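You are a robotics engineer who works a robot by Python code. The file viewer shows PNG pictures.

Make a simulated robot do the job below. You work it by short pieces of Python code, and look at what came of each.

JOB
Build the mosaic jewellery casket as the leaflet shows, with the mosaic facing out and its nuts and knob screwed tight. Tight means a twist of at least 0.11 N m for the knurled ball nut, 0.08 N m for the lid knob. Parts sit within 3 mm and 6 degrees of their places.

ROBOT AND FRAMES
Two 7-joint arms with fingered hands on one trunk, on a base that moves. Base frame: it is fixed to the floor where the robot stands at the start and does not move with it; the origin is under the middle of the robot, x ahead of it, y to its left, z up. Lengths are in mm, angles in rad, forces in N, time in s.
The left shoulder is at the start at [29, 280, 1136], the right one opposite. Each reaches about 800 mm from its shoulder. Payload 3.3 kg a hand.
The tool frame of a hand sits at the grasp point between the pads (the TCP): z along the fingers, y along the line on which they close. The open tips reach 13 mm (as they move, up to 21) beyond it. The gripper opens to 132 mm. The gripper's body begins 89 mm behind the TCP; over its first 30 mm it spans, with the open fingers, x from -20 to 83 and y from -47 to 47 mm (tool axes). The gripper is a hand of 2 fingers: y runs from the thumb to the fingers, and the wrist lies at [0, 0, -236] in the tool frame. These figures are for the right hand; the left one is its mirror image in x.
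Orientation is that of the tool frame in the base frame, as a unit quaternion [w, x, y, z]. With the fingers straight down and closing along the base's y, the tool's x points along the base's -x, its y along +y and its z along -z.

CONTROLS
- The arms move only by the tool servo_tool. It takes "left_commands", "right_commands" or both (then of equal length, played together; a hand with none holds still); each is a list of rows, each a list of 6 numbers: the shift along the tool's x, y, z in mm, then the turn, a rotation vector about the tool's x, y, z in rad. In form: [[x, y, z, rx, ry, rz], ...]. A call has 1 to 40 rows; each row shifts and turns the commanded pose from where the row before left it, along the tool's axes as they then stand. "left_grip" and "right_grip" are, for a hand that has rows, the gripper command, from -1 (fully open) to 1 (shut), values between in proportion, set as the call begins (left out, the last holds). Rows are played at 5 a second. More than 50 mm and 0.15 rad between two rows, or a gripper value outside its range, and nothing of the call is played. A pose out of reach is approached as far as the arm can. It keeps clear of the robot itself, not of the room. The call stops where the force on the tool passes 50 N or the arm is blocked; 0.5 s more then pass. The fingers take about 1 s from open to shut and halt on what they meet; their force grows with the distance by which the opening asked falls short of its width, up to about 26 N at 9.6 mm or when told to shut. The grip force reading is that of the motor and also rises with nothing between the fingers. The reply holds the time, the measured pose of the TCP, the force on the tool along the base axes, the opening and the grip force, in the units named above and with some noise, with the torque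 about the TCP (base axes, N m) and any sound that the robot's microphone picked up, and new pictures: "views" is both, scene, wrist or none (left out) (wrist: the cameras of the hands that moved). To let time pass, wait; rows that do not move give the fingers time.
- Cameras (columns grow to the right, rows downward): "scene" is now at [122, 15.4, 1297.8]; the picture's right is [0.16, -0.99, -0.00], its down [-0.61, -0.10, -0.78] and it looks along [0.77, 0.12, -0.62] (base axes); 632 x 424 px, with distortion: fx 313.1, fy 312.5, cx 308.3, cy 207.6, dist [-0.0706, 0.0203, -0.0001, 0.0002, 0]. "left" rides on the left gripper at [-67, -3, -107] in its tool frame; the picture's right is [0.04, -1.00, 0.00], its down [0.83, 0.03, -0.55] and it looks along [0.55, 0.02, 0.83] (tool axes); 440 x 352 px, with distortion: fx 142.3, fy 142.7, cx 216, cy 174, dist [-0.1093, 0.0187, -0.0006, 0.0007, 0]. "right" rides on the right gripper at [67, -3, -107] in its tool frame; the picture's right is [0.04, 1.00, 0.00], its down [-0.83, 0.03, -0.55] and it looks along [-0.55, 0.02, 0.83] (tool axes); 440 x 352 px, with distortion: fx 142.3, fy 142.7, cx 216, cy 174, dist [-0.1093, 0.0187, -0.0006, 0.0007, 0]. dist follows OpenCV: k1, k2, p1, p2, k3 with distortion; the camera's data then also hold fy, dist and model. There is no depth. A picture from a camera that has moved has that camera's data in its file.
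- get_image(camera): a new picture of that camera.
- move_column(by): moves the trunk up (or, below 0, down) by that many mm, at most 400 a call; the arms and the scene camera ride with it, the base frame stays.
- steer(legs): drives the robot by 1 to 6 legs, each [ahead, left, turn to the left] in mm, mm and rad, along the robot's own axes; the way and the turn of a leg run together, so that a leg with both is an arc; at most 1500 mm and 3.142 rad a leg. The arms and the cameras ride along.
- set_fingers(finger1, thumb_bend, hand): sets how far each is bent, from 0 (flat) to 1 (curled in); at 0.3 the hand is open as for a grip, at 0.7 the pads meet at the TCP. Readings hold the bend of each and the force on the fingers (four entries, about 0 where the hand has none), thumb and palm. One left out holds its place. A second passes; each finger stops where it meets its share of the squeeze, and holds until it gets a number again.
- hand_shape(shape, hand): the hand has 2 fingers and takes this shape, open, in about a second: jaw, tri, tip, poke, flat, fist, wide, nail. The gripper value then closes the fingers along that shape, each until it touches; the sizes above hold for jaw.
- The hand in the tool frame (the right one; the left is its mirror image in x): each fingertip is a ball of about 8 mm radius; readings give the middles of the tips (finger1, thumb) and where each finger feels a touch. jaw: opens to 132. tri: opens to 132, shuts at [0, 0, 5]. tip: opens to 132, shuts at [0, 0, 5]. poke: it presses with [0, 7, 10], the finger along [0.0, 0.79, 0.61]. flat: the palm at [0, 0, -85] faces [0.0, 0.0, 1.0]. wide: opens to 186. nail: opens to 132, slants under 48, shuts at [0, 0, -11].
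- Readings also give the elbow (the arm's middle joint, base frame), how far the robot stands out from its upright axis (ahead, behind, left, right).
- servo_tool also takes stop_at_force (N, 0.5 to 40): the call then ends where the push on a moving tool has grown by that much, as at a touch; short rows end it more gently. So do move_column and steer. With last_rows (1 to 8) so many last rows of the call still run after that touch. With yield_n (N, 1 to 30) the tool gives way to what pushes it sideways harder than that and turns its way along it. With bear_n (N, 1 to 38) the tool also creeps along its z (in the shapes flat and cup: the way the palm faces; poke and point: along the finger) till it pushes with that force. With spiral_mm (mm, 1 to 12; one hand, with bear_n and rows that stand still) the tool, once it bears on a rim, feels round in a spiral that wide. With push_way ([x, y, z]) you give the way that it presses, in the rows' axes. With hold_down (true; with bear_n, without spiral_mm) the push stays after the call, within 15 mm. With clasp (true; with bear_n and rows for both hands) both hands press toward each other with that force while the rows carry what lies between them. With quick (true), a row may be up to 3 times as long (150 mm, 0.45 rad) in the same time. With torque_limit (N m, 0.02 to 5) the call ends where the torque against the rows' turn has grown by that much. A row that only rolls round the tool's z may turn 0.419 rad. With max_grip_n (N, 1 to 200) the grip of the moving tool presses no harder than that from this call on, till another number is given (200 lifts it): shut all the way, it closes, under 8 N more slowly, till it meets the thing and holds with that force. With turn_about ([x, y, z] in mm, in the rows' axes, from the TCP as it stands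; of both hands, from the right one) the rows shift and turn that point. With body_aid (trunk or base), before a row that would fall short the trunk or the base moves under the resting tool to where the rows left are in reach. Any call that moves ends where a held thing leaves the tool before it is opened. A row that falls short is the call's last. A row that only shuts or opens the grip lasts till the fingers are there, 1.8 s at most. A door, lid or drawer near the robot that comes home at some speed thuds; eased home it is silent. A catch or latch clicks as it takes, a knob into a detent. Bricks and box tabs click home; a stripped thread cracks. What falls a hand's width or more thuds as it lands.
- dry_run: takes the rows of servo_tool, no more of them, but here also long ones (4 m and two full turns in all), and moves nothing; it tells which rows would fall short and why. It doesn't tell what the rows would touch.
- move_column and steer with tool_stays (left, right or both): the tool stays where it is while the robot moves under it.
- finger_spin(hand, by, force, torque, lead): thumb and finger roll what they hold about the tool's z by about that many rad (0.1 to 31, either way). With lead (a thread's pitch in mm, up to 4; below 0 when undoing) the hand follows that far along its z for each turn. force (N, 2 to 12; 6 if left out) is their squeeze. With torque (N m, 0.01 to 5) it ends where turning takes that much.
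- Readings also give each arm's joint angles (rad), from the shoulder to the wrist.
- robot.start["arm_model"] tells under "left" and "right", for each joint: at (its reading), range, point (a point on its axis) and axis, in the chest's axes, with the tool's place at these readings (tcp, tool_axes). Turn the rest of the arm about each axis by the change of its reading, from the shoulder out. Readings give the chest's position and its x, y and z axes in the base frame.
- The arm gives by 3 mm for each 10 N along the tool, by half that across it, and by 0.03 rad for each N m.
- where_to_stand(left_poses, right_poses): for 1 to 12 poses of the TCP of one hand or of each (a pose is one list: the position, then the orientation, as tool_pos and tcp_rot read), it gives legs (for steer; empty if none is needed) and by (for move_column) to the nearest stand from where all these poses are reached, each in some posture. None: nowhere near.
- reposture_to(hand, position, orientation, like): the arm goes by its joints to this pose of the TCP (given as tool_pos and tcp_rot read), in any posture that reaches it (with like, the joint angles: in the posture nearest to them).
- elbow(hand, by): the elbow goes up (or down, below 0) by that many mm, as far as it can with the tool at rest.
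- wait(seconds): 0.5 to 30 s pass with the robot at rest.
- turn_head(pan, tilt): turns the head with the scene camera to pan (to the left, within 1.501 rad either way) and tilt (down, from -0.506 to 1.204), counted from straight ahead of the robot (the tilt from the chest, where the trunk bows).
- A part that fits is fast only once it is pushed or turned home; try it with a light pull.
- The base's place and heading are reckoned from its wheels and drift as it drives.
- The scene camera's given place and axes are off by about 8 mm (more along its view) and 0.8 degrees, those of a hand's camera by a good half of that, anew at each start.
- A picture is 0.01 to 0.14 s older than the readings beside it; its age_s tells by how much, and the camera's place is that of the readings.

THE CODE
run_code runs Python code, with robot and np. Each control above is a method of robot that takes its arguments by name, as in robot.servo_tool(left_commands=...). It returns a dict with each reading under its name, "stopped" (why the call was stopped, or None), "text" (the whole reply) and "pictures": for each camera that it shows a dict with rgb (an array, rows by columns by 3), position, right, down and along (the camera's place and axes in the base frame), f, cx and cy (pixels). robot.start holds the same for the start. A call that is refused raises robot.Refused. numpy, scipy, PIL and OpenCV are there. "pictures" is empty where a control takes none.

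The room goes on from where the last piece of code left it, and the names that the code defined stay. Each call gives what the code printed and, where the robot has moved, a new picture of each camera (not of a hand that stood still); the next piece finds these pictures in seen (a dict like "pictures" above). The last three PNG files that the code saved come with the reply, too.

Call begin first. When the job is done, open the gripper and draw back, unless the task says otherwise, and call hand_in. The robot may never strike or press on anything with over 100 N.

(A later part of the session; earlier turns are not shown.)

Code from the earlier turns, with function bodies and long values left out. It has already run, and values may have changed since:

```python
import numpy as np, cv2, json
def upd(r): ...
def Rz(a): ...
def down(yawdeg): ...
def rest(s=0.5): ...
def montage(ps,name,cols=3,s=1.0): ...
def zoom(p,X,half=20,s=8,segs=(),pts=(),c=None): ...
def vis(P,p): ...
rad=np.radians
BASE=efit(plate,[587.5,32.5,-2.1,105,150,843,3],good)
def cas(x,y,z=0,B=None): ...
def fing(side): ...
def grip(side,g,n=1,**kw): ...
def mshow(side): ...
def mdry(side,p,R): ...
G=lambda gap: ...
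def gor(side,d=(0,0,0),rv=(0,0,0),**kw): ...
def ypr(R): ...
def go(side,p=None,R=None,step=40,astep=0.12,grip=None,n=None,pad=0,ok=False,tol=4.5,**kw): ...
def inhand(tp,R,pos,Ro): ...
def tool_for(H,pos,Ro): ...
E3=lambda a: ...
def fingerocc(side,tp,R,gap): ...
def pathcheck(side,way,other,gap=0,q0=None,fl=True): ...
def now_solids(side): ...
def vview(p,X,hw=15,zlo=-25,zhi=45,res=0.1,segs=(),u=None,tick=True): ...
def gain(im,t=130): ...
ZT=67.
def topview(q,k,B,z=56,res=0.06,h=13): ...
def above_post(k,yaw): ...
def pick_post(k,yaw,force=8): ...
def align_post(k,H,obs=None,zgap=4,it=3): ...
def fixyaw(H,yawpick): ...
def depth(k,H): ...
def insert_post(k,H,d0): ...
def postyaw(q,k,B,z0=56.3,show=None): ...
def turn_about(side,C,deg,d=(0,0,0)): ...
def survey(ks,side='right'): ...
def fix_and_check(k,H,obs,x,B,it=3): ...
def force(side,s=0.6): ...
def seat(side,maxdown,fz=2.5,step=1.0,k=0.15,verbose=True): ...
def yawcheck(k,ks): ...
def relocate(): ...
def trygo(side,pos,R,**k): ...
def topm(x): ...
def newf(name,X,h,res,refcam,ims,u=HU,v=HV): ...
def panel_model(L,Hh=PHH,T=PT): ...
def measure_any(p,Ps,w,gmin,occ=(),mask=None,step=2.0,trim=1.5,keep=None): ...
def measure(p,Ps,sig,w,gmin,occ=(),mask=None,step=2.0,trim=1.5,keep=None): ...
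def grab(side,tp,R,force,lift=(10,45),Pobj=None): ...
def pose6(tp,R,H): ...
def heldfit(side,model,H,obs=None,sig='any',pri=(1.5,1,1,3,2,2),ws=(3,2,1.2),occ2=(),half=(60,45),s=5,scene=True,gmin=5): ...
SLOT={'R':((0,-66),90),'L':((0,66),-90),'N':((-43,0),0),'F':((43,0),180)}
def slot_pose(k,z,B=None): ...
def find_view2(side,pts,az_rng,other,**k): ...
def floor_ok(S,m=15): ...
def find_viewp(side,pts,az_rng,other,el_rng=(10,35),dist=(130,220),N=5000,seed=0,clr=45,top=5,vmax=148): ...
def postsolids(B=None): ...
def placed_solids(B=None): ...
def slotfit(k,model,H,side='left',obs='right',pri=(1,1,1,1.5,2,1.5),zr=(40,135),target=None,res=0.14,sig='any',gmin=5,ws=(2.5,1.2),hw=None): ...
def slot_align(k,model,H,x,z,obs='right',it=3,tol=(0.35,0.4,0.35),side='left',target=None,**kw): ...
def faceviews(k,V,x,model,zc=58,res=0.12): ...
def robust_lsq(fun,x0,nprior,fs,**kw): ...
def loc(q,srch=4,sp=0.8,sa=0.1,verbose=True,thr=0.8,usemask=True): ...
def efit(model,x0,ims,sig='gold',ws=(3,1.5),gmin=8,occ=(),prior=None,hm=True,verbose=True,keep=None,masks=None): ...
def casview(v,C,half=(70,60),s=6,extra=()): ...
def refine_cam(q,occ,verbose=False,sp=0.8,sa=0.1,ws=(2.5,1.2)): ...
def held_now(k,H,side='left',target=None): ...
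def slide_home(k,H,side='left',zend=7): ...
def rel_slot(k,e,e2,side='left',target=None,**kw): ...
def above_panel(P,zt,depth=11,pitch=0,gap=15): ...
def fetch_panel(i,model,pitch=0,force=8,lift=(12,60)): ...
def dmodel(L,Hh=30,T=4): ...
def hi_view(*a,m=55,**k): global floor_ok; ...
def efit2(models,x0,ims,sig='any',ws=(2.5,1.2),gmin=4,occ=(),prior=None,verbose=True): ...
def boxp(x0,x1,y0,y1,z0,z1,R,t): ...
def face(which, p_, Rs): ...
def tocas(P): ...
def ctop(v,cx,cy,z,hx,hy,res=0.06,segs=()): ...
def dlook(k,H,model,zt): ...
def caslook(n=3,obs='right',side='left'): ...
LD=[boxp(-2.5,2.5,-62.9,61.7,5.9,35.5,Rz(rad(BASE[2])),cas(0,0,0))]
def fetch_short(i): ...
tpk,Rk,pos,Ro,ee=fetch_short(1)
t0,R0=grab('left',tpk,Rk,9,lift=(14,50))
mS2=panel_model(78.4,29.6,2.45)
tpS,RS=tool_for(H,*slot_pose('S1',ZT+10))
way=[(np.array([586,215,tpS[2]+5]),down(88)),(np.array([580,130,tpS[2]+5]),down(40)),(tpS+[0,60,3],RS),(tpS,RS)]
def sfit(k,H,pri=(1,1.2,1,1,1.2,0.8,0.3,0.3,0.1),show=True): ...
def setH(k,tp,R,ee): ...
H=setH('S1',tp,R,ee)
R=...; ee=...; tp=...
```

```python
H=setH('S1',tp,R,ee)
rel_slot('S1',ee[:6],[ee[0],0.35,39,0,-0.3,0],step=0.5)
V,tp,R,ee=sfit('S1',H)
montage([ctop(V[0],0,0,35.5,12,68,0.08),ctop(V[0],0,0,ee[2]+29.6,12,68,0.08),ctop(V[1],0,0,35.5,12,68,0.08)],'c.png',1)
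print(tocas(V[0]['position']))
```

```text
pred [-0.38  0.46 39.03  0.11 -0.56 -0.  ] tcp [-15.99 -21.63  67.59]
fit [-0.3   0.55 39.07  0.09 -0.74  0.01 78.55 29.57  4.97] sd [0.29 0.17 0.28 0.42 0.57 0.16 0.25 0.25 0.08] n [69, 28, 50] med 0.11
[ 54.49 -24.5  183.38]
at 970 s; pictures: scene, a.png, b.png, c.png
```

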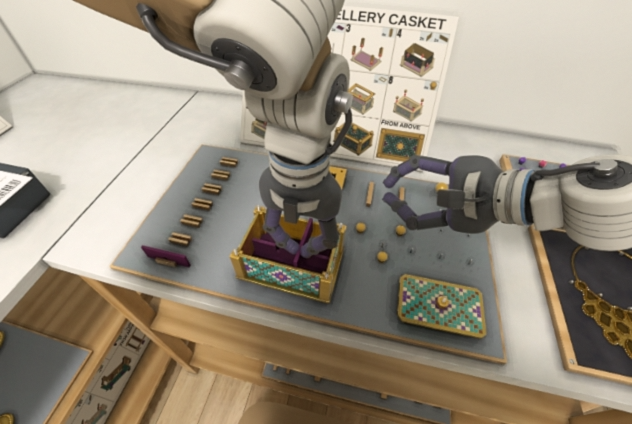

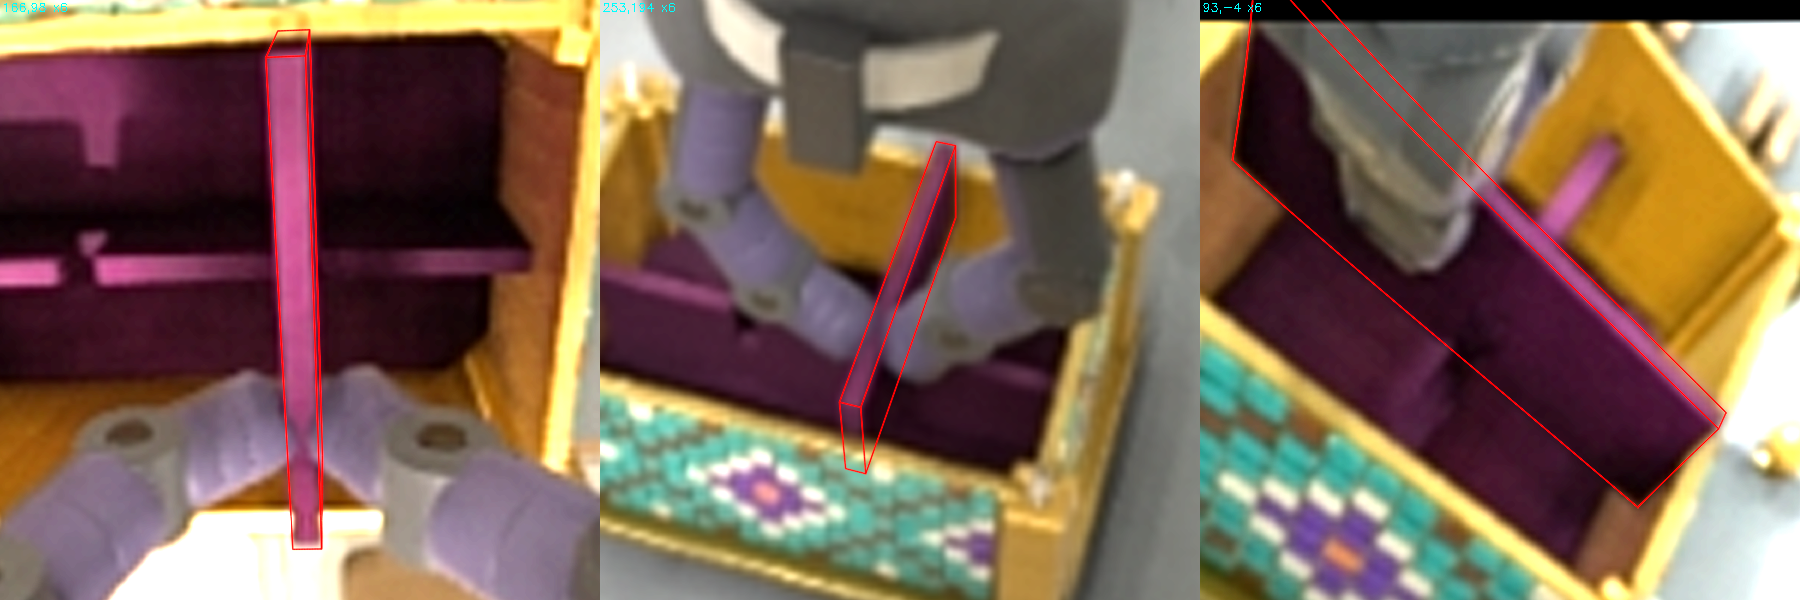

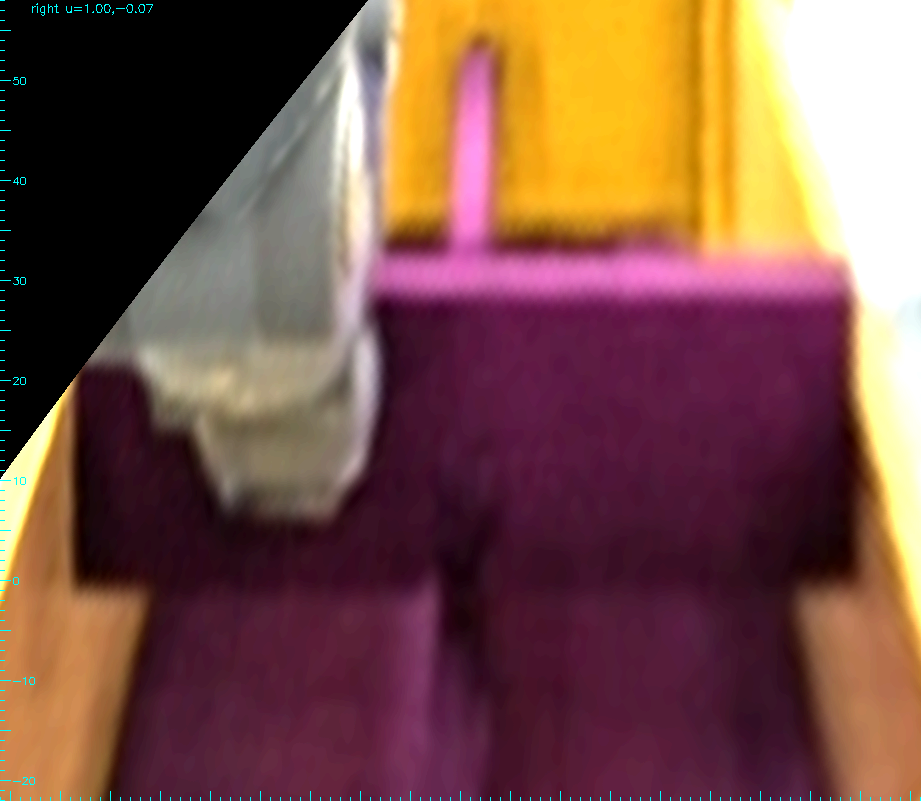

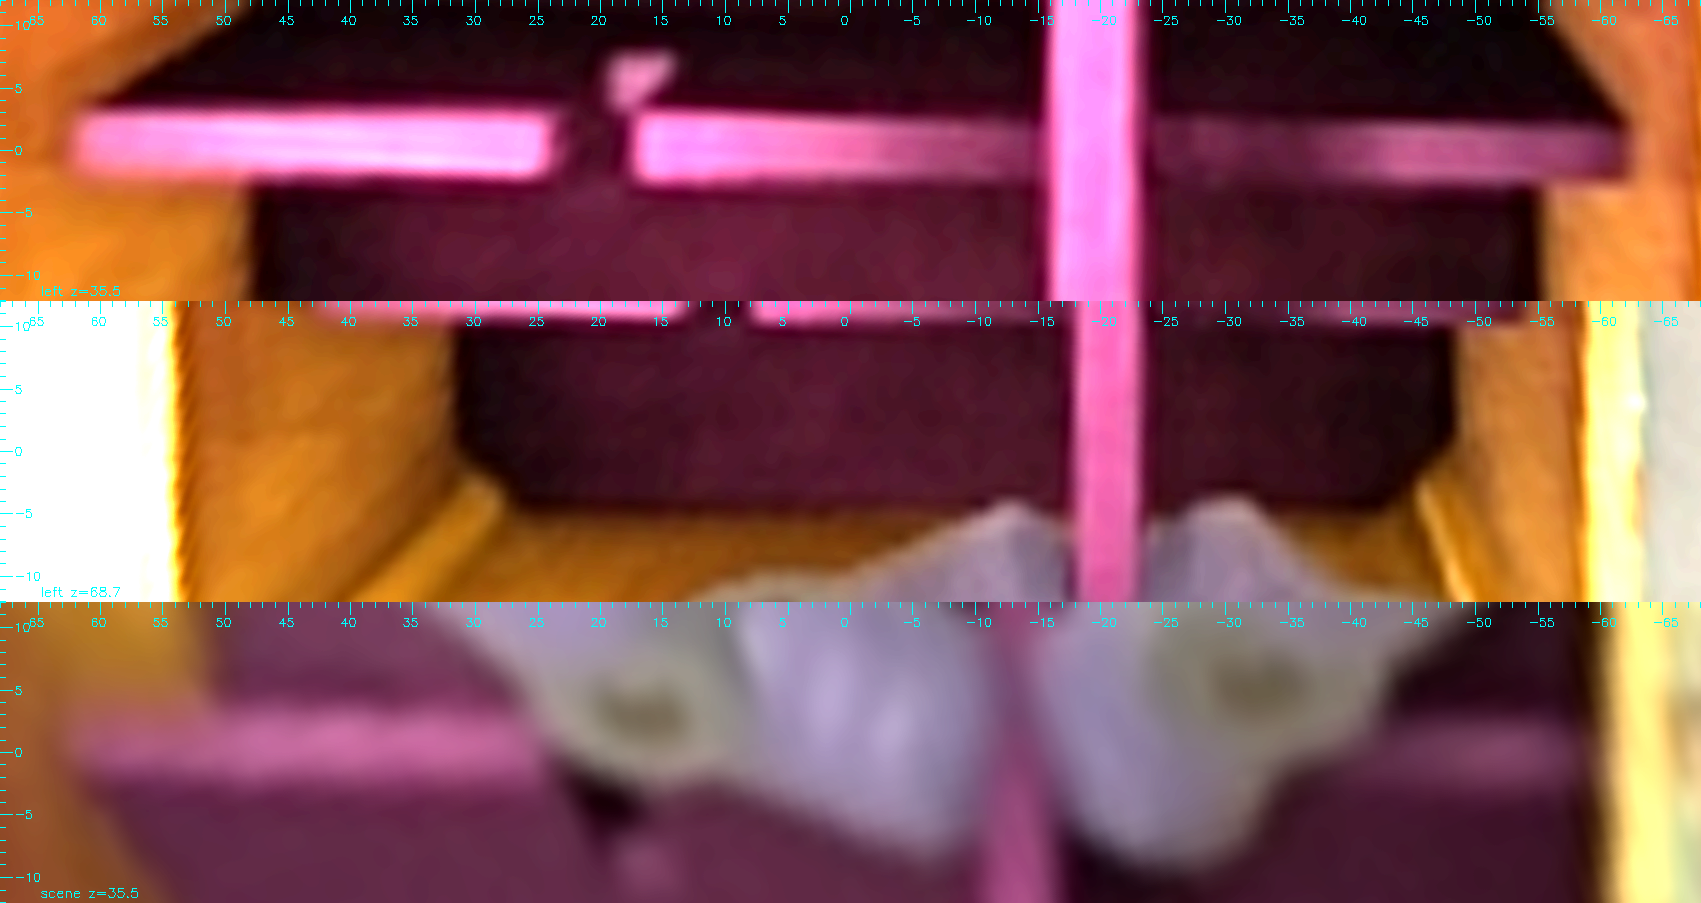

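```python
H=setH('S1',tp,R,ee)
r=rel_slot('S1',ee[:6],[-0.45,0.4,29,0,-0.5,0],step=0.8,stop_at_force=1.5,ok=True); print(r['stopped'],force('left'))
V,tp,R,ee=sfit('S1',H)
montage([ctop(V[0],0,0,35.5,12,68,0.08)],'c.png',1)
```

```text
None [ 0.9 -0.4 -0.3]
pred [-0.55  1.07 29.82 -0.12 -0.23 -0.01] tcp [-15.36 -21.63  58.4 ]
fit [-0.59  1.21 29.59 -0.2  -0.21  0.02 78.57 29.54  4.97] sd [0.3  0.19 0.3  0.46 0.58 0.18 0.24 0.26 0.08] n [69, 25, 44] med 0.11
at 974 s; pictures: scene, left, a.png, b.png, c.png
```

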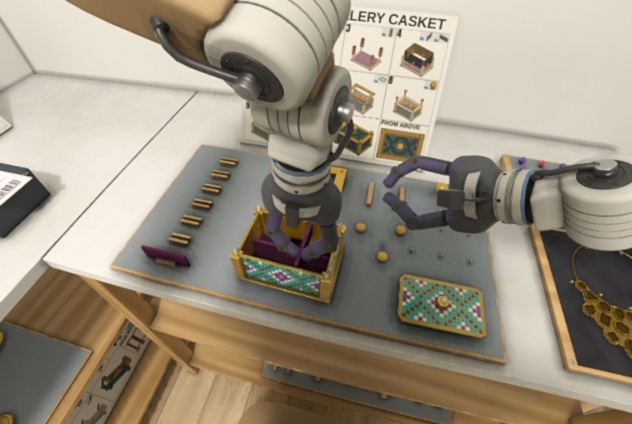

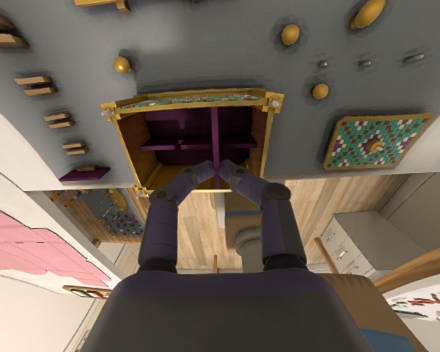

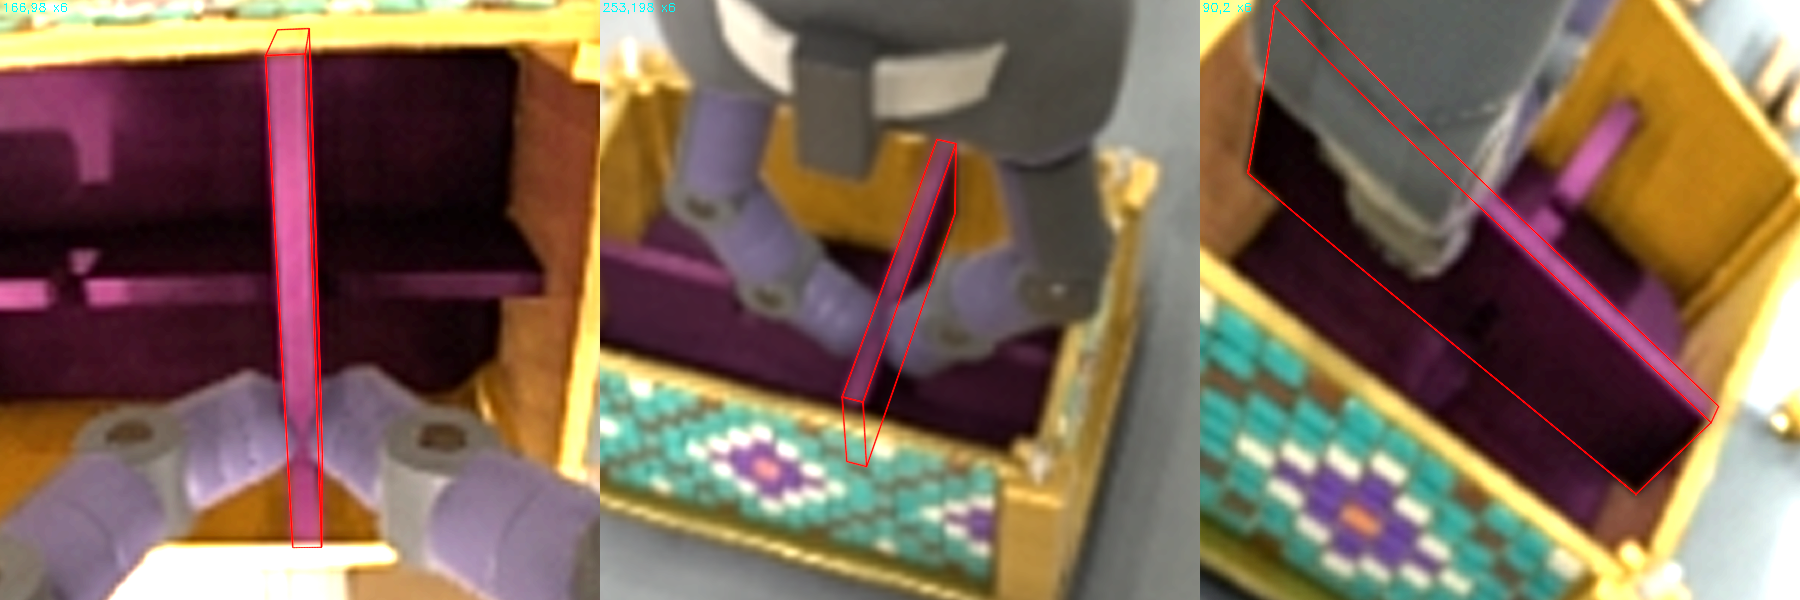

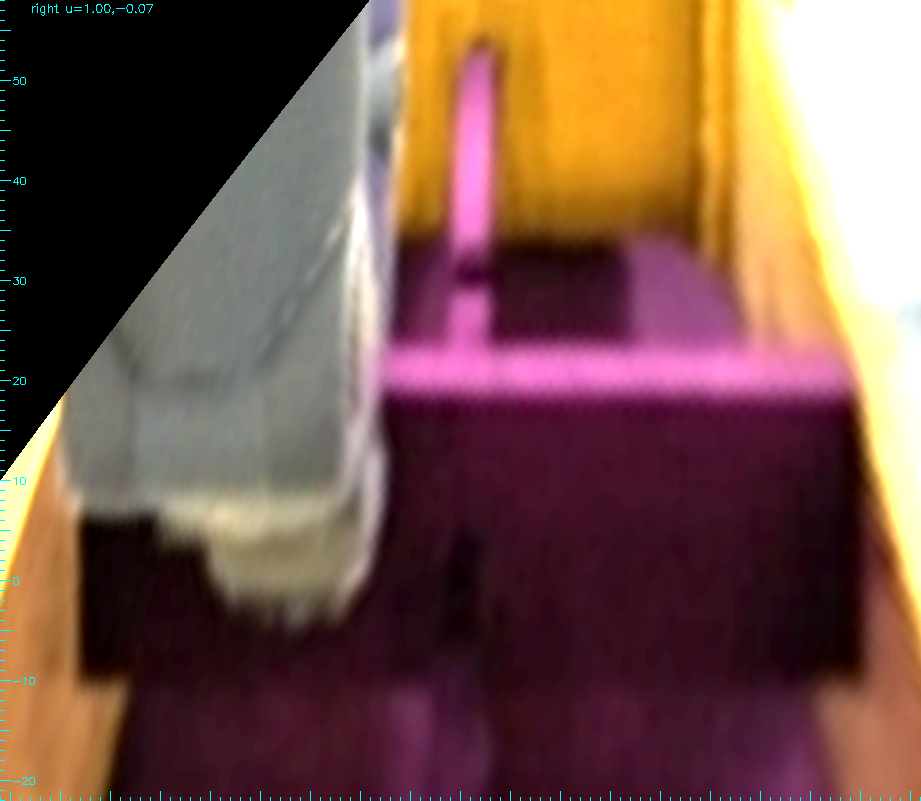

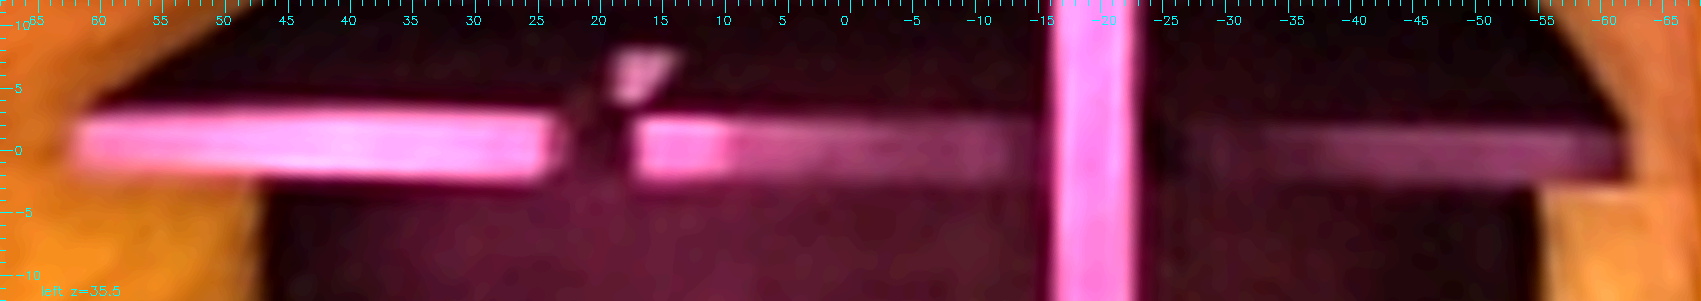

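```python
H=setH('S1',tp,R,ee)
r=rel_slot('S1',ee[:6],[-0.45,0.35,23.5,-0.1,-0.2,0],step=0.8,stop_at_force=1.5,ok=True); print(r['stopped'],force('left'))
V,tp,R,ee=sfit('S1',H)
if abs(ee[1]-0.3)<0.45 and abs(ee[0]+0.4)<0.45 and not r['stopped']:
    r=gor('left',[0,0,-8],step=0.7,stop_at_force=1.5,ok=True); print(r['stopped'],force('left'))
    V,tp,R,ee=sfit('S1',H)
```

```text
None [-0.1 -0.9  0.6]
pred [-0.83  0.63 22.78 -0.22 -0.23  0.03] tcp [-15.93 -21.39  51.6 ]
fit [-0.79  0.52 22.83 -0.35 -0.34  0.04 78.5  29.53  4.95] sd [0.28 0.19 0.3  0.46 0.55 0.2  0.24 0.25 0.08] n [68, 25, 46] med 0.09
None [ 0.5  0.2 -0.4]
pred [-1.37  0.34 13.74 -0.24 -0.12  0.06] tcp [-16.21 -20.91  42.57]
fit [-1.17  0.17 13.87 -0.34 -0.46  0.07 78.4  29.62  4.93] sd [0.37 0.27 0.37 0.62 0.71 0.2  0.27 0.29 0.08] n [66, 22, 31] med 0.08
at 981 s; pictures: scene, left, a.png, b.png
```

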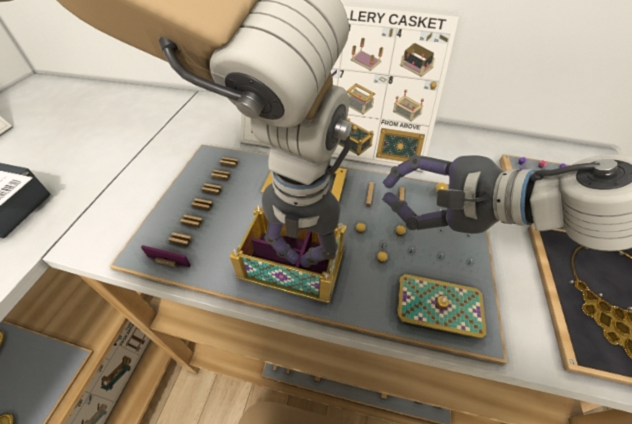

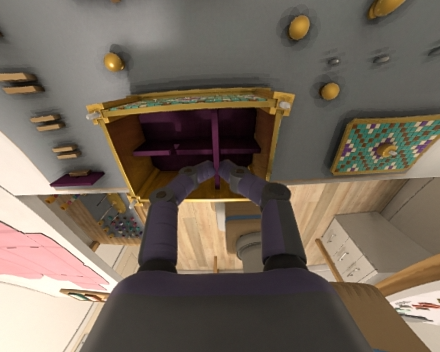

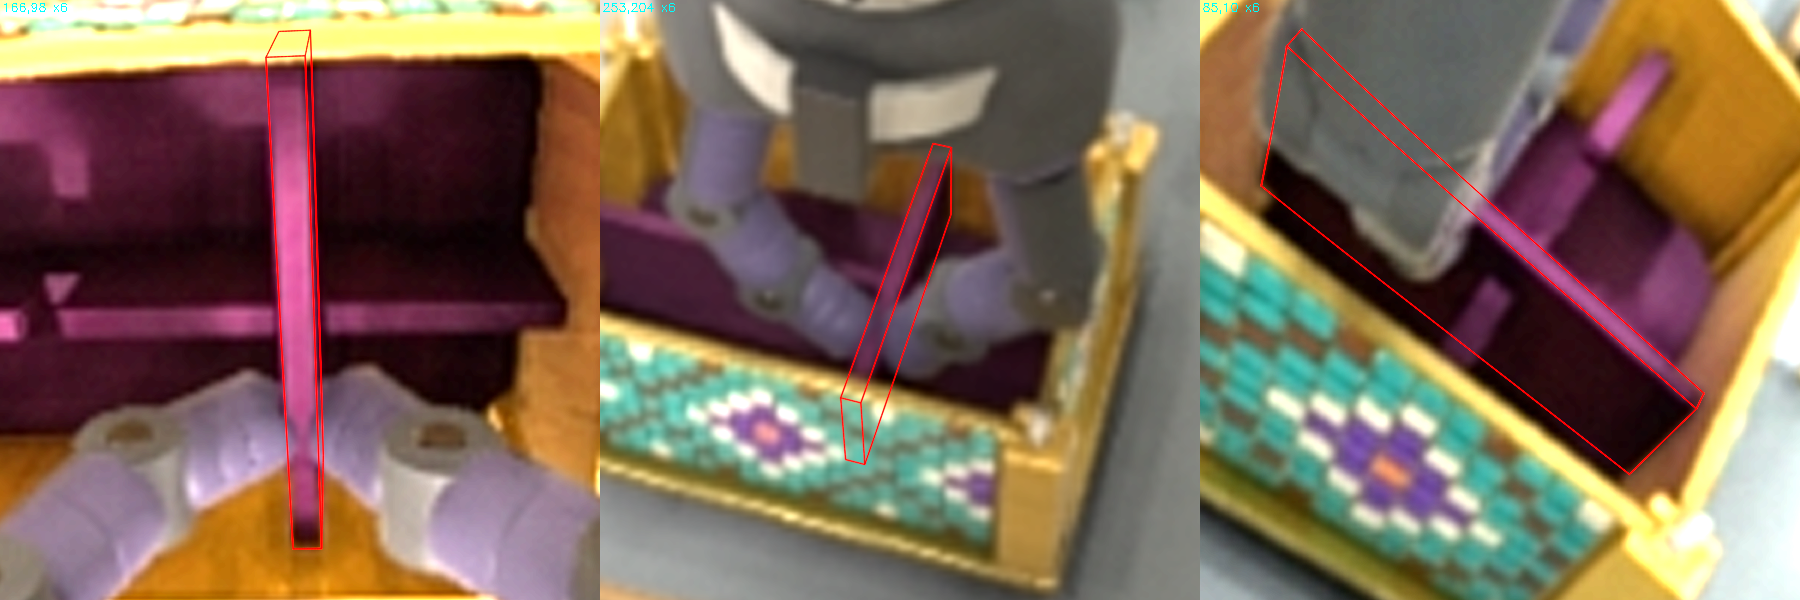

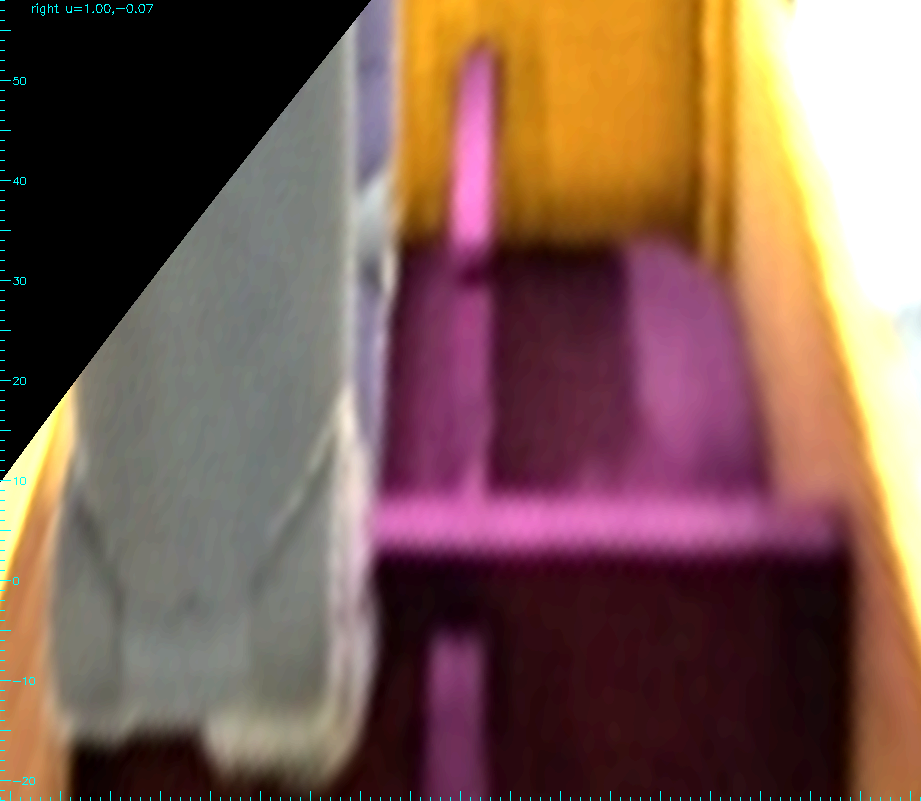

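```python
H=setH('S1',tp,R,ee)
r=rel_slot('S1',ee[:6],[-0.6,0.2,8.5,0,-0.3,0],step=1,stop_at_force=2,ok=True); print(r['stopped'],force('left'))
z,f=seat('left',6,fz=1.5,step=0.7); fing('left')
V,tp,R,ee=sfit('S1',H)
```

```text
None [ 0.5  0.1 -0.3]
seat: went 3.5 F [0.4 0.4 2.4] gap 2.1
jaw 2.1 [[0.4, 9.2, 5.3], [-0.7, -6.9, 3.6]] [0.7, 0.71] 9.3 [8.7, 0.0, 0.1, 0.0, 8.8, 0.0]
pred [-0.63  0.41  6.15  0.13 -0.27  0.06] tcp [-16.22 -21.54  34.7 ]
fit [-1.06  0.55  6.42  0.4   0.66  0.11 78.37 29.39  4.9 ] sd [0.33 0.34 0.35 0.62 0.62 0.2  0.29 0.27 0.08] n [64, 19, 48] med 0.1
at 990 s; pictures: scene, left, a.png, b.png
```

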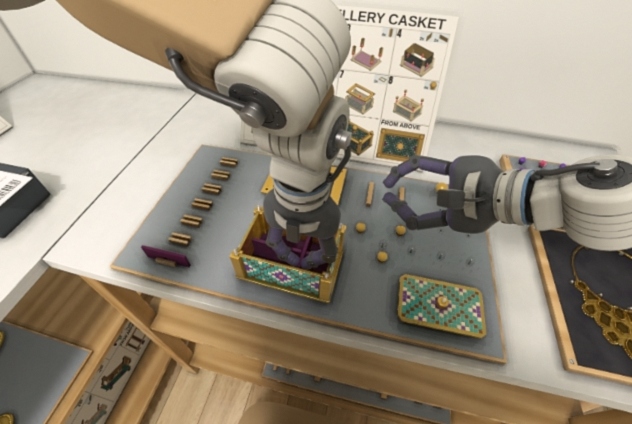

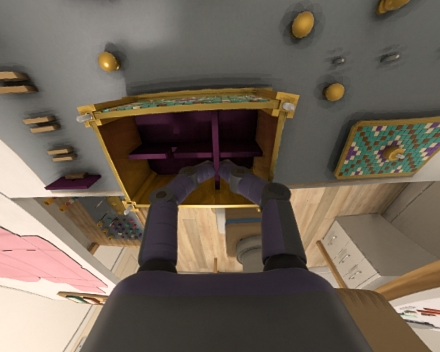

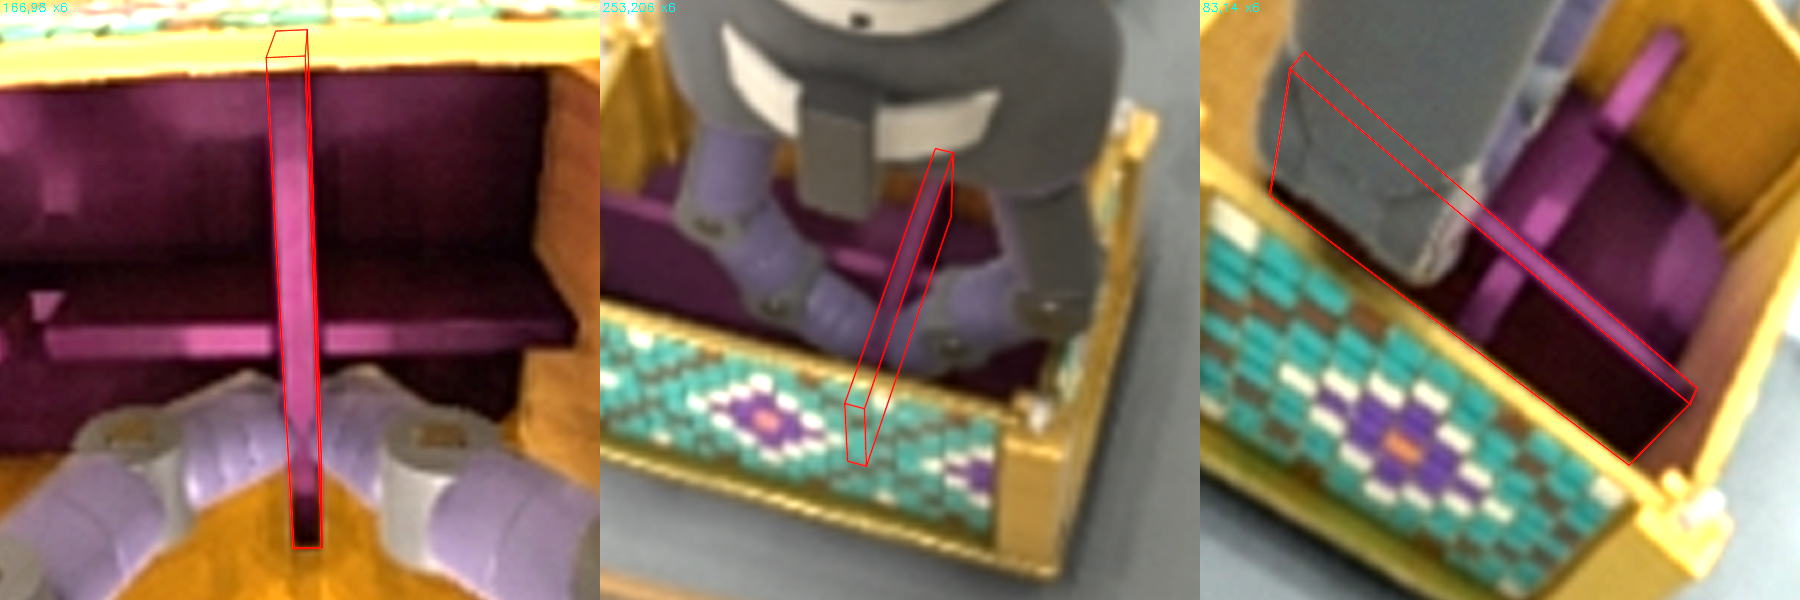

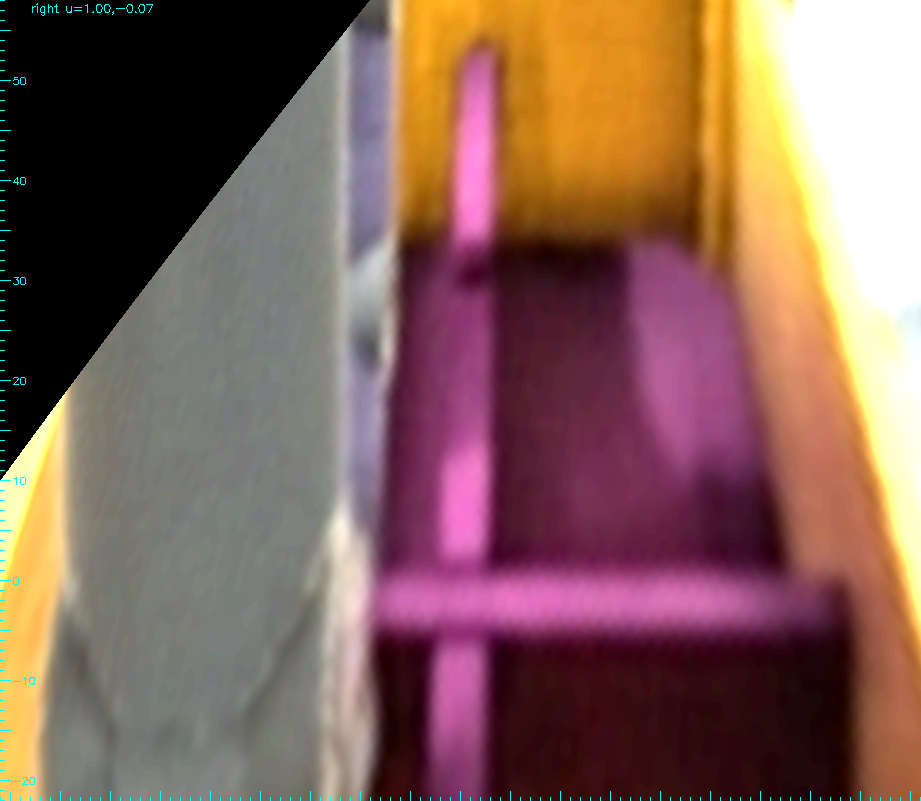

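```python
def let_go(gap=9):
    gor('left',[0,0,0.3])
    grip('left',1,max_grip_n=4); rest(); grip('left',1,max_grip_n=2); rest()
    grip('left',G(gap)); rest(0.8); fing('left'); mshow('left')
    gor('left',[0,0,14],step=1.5); gor('left',[0,0,60],step=8)
let_go(9)
EXTRA=LD+[boxp(-39,39.5,-23,-18,5.9,35.5,Rz(rad(BASE[2])),cas(0,0,0))]
V,occ=caslook()
montage([ctop(V[0],0,0,35.5,44,68,0.15),ctop(V[2],0,0,35.5,44,68,0.15)],'c.png',2)
trygo('left',[560,120,955],down(40),step=20); trygo('left',[540,205,950],down(88),step=20,grip=G(14))
upd(robot.turn_head(pan=0.6,tilt=0.9))
tpk,Rk,pos,Ro,ee=fetch_short(0)
```

```text
jaw 9.2 [[0.9, 13.1, 5.0], [-0.3, -13.1, 5.3]] [0.67, 0.68] 0.0 [0.1, 0.1, 0.0, 0.0, 0.1, 0.0]
t=994.5 left p=[563.22  16.97 878.6 ] ypr=[-4.01 -1.32  1.65] F=[0.9, -0.5, -0.7] M=[-0.01, 0.0, 0.0] gap=9.2 gf=0.0 stop=None
  cam shift [-0.28 -0.51 -0.19 -0.03 -0.02 -0.  ]
  cam shift [-0.15  0.2  -0.25  0.    0.04 -0.03]
  cam shift [ 0.05 -0.31  0.19 -0.09 -0.01 -0.02]
fine left err [-0.35 -0.37 -0.19] [-0.21 -0.28 -0.32] it 3
loc scene 22 d [ 0.43 -0.36  0.55] [-0.03  0.05  0.  ] med 0.07
loc left 3 d [ 1.12 -0.17  0.23] [ 0.08  0.02 -0.03] med 0.08
fit [-0.04  0.47 -0.32  0.   -0.2   0.28 78.8  29.58  4.98] sd [0.44 0.37 0.59 0.3  0.86 0.18 0.64 0.2  0.12] n [72, 15] med 0.08
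at 1011 s; pictures: scene, left, c.png, b.png
```

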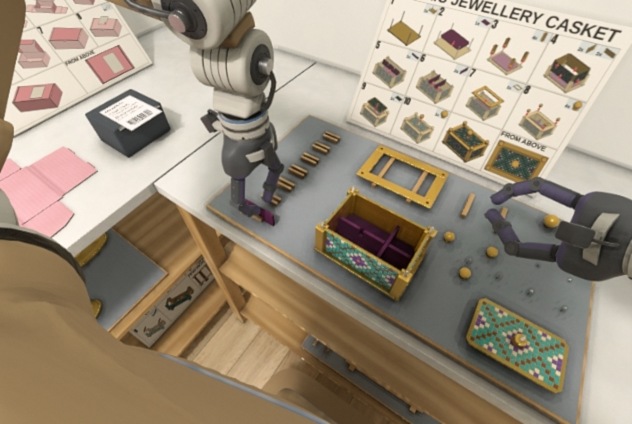

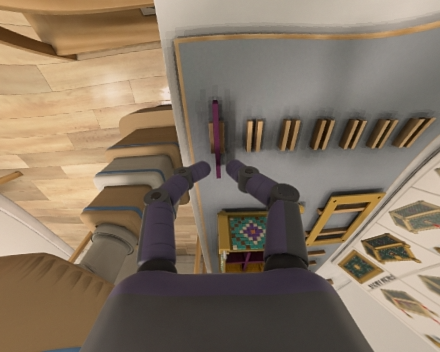

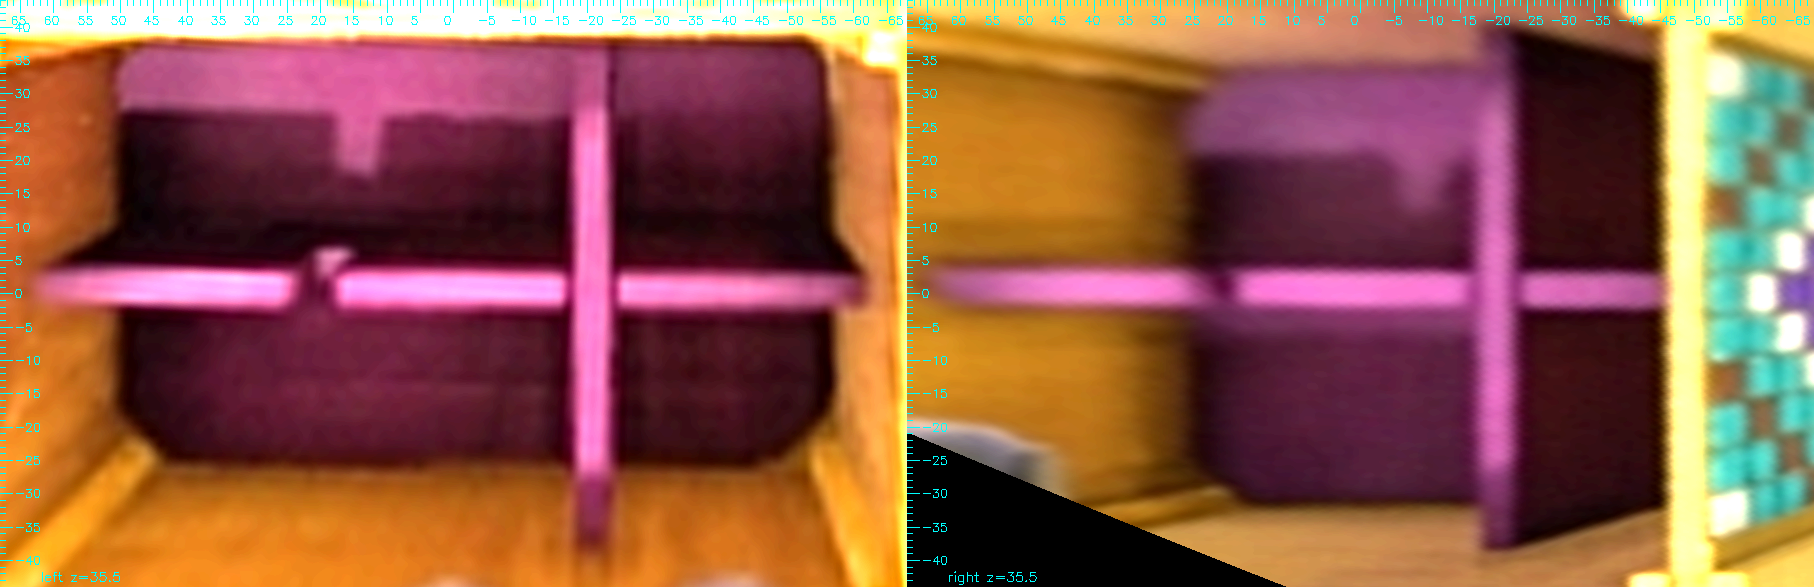

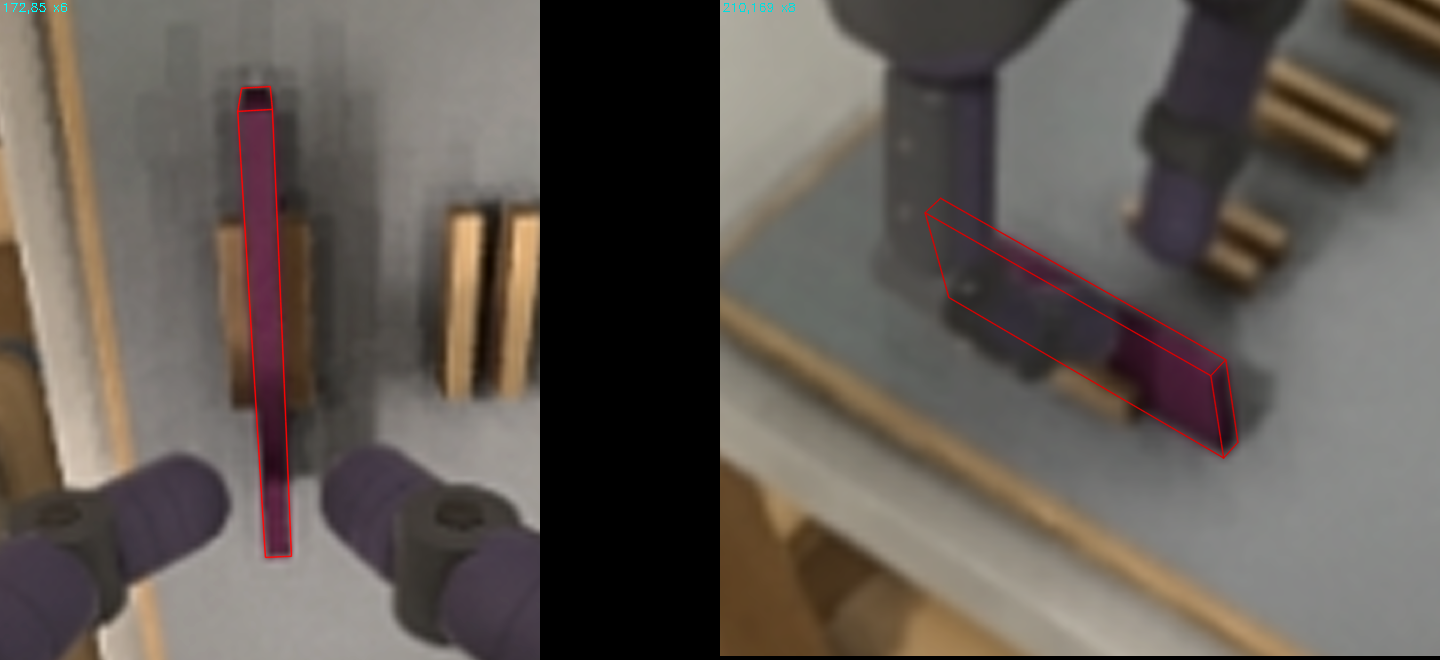

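```python
t0,R0=grab('left',tpk,Rk,9,lift=(14,50))
H=inhand(t0,R0,pos+[0,0,1.2],Ro); print(H)
SLOT['S2']=((0.7,20.7),-90)
tpS,RS=tool_for(H,*slot_pose('S2',ZT+10))
way=[(np.array([545,215,tpS[2]+5]),down(88)),(np.array([560,140,tpS[2]+5]),down(40)),(tpS+[0,20,3],RS),(tpS,RS)]
for p,R_ in way: trygo('left',p,R_,step=20,astep=0.1)
print(mdry('left',tpS-[0,0,72],RS))
upd(robot.turn_head(pan=0.25,tilt=0.85))
go('left',tpS-[0,0,14],RS,step=5)
V,tp,R,ee=sfit('S2',H); H=setH('S2',tp,R,ee)
rel_slot('S2',ee[:6],[0,0,61,0,0,0],step=2)
V,tp,R,ee=sfit('S2',H)
```

```text
fine left err [-0.36 -0.24  0.07] [0.15 0.36 0.18] it 2
t=1016.7 left p=[543.65 221.87 862.1 ] ypr=[87.91 -0.07  0.41] F=[-0.5, 0.1, -0.3] M=[0.02, 0.01, 0.02] gap=2.0 gf=9.2 stop=None
jaw 2.0 [[0.0, 8.4, 5.2], [-0.2, -8.3, 4.0]] [0.7, 0.69] 9.2 [7.9, 0.0, 0.0, 0.0, 7.9, 0.0]
t=1020.6 left p=[543.35 221.97 925.5 ] ypr=[87.91 -0.07  0.41] F=[0.2, -0.3, -0.4] M=[0.01, 0.0, 0.01] gap=2.0 gf=9.1 stop=None
jaw 2.0 [[0.0, 8.4, 5.2], [-0.2, -8.3, 4.0]] [0.7, 0.69] 9.1 [7.9, 0.0, 0.0, 0.0, 7.9, 0.0]
(array([-16.66,  -0.54,  29.03]), array([[-0.  , -1.  , -0.  ],
       [-1.  ,  0.  ,  0.01],
       [-0.01,  0.  , -1.  ]]))
every row is in reach
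pred [-0.85  0.12 61.37 -0.09  0.17  0.26] tcp [-15.86  21.67  90.39]
fit [-1.08 -0.7  61.69 -0.94  0.35 -0.01 78.27 29.53  4.94] sd [0.4  0.26 0.25 0.37 0.77 0.18 0.28 0.22 0.08] n [60, 21, 68] med 0.1
pred [-0.62 -1.1  60.62 -0.   -0.11 -0.31] tcp [-16.72  21.53  89.06]
fit [-0.6  -1.08 60.56 -0.27 -0.17 -0.31 78.3  29.55  4.94] sd [0.39 0.26 0.25 0.35 0.76 0.18 0.28 0.22 0.08] n [60, 19, 69] med 0.11
at 1031 s; pictures: scene, left, a.png, b.png
```

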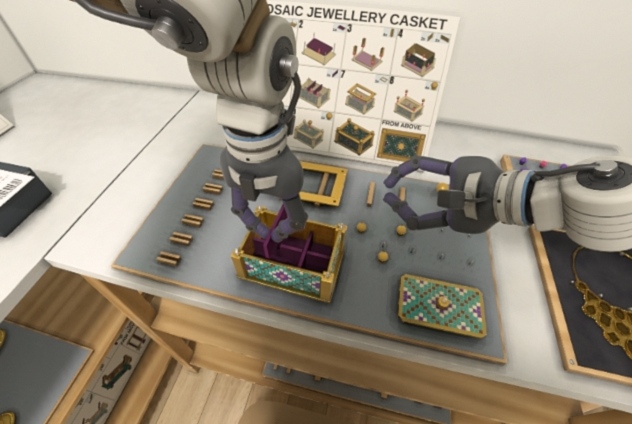

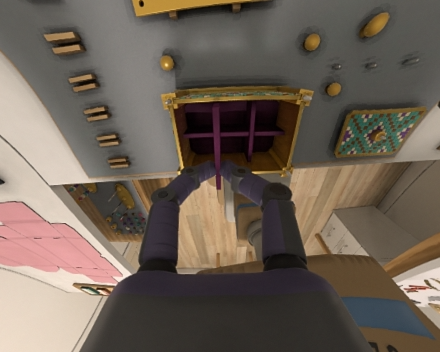

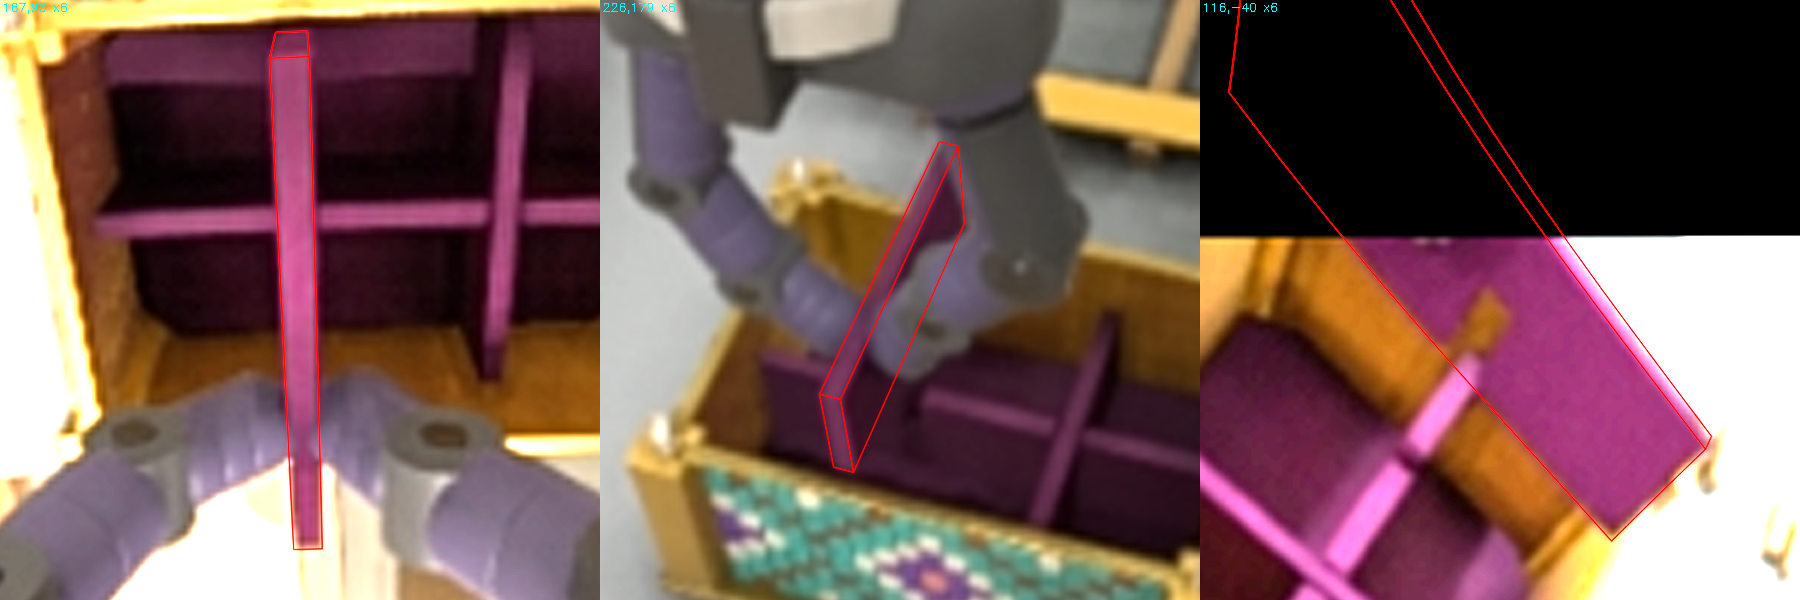

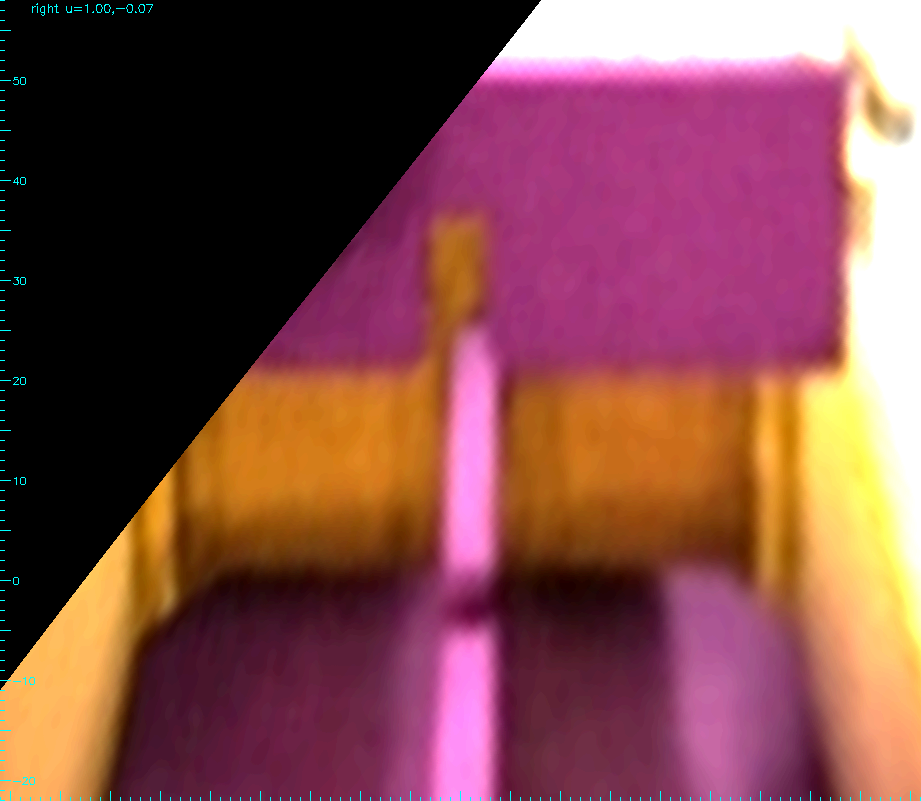

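```python
H=setH('S2',tp,R,ee)
rel_slot('S2',ee[:6],[-0.2,-0.5,60,0,0,-0.1],step=2)
r=rel_slot('S2',np.array([-0.2,-0.5,60,0,0,-0.1]),[0.1,-0.3,39.5,0,0,-0.1],step=2,stop_at_force=2,ok=True); print(r['stopped'],force('left'))
V,tp,R,ee=sfit('S2',H)
montage([ctop(V[0],0,0,35.5,12,68,0.08),ctop(V[0],0,0,ee[2]+29.6,12,68,0.08)],'c.png',1)
```

```text
None [ 0.1  0.2 -0.3]
pred [ 0.55  0.55 39.65 -0.33 -0.13 -0.28] tcp [-15.05  20.36  68.16]
fit [ 0.51  1.11 40.12 -0.14 -0.03 -0.35 78.42 29.7   4.96] sd [0.42 0.34 0.28 0.39 0.81 0.17 0.28 0.25 0.08] n [72, 21, 45] med 0.1
at 1035 s; pictures: scene, left, a.png, b.png, c.png
```

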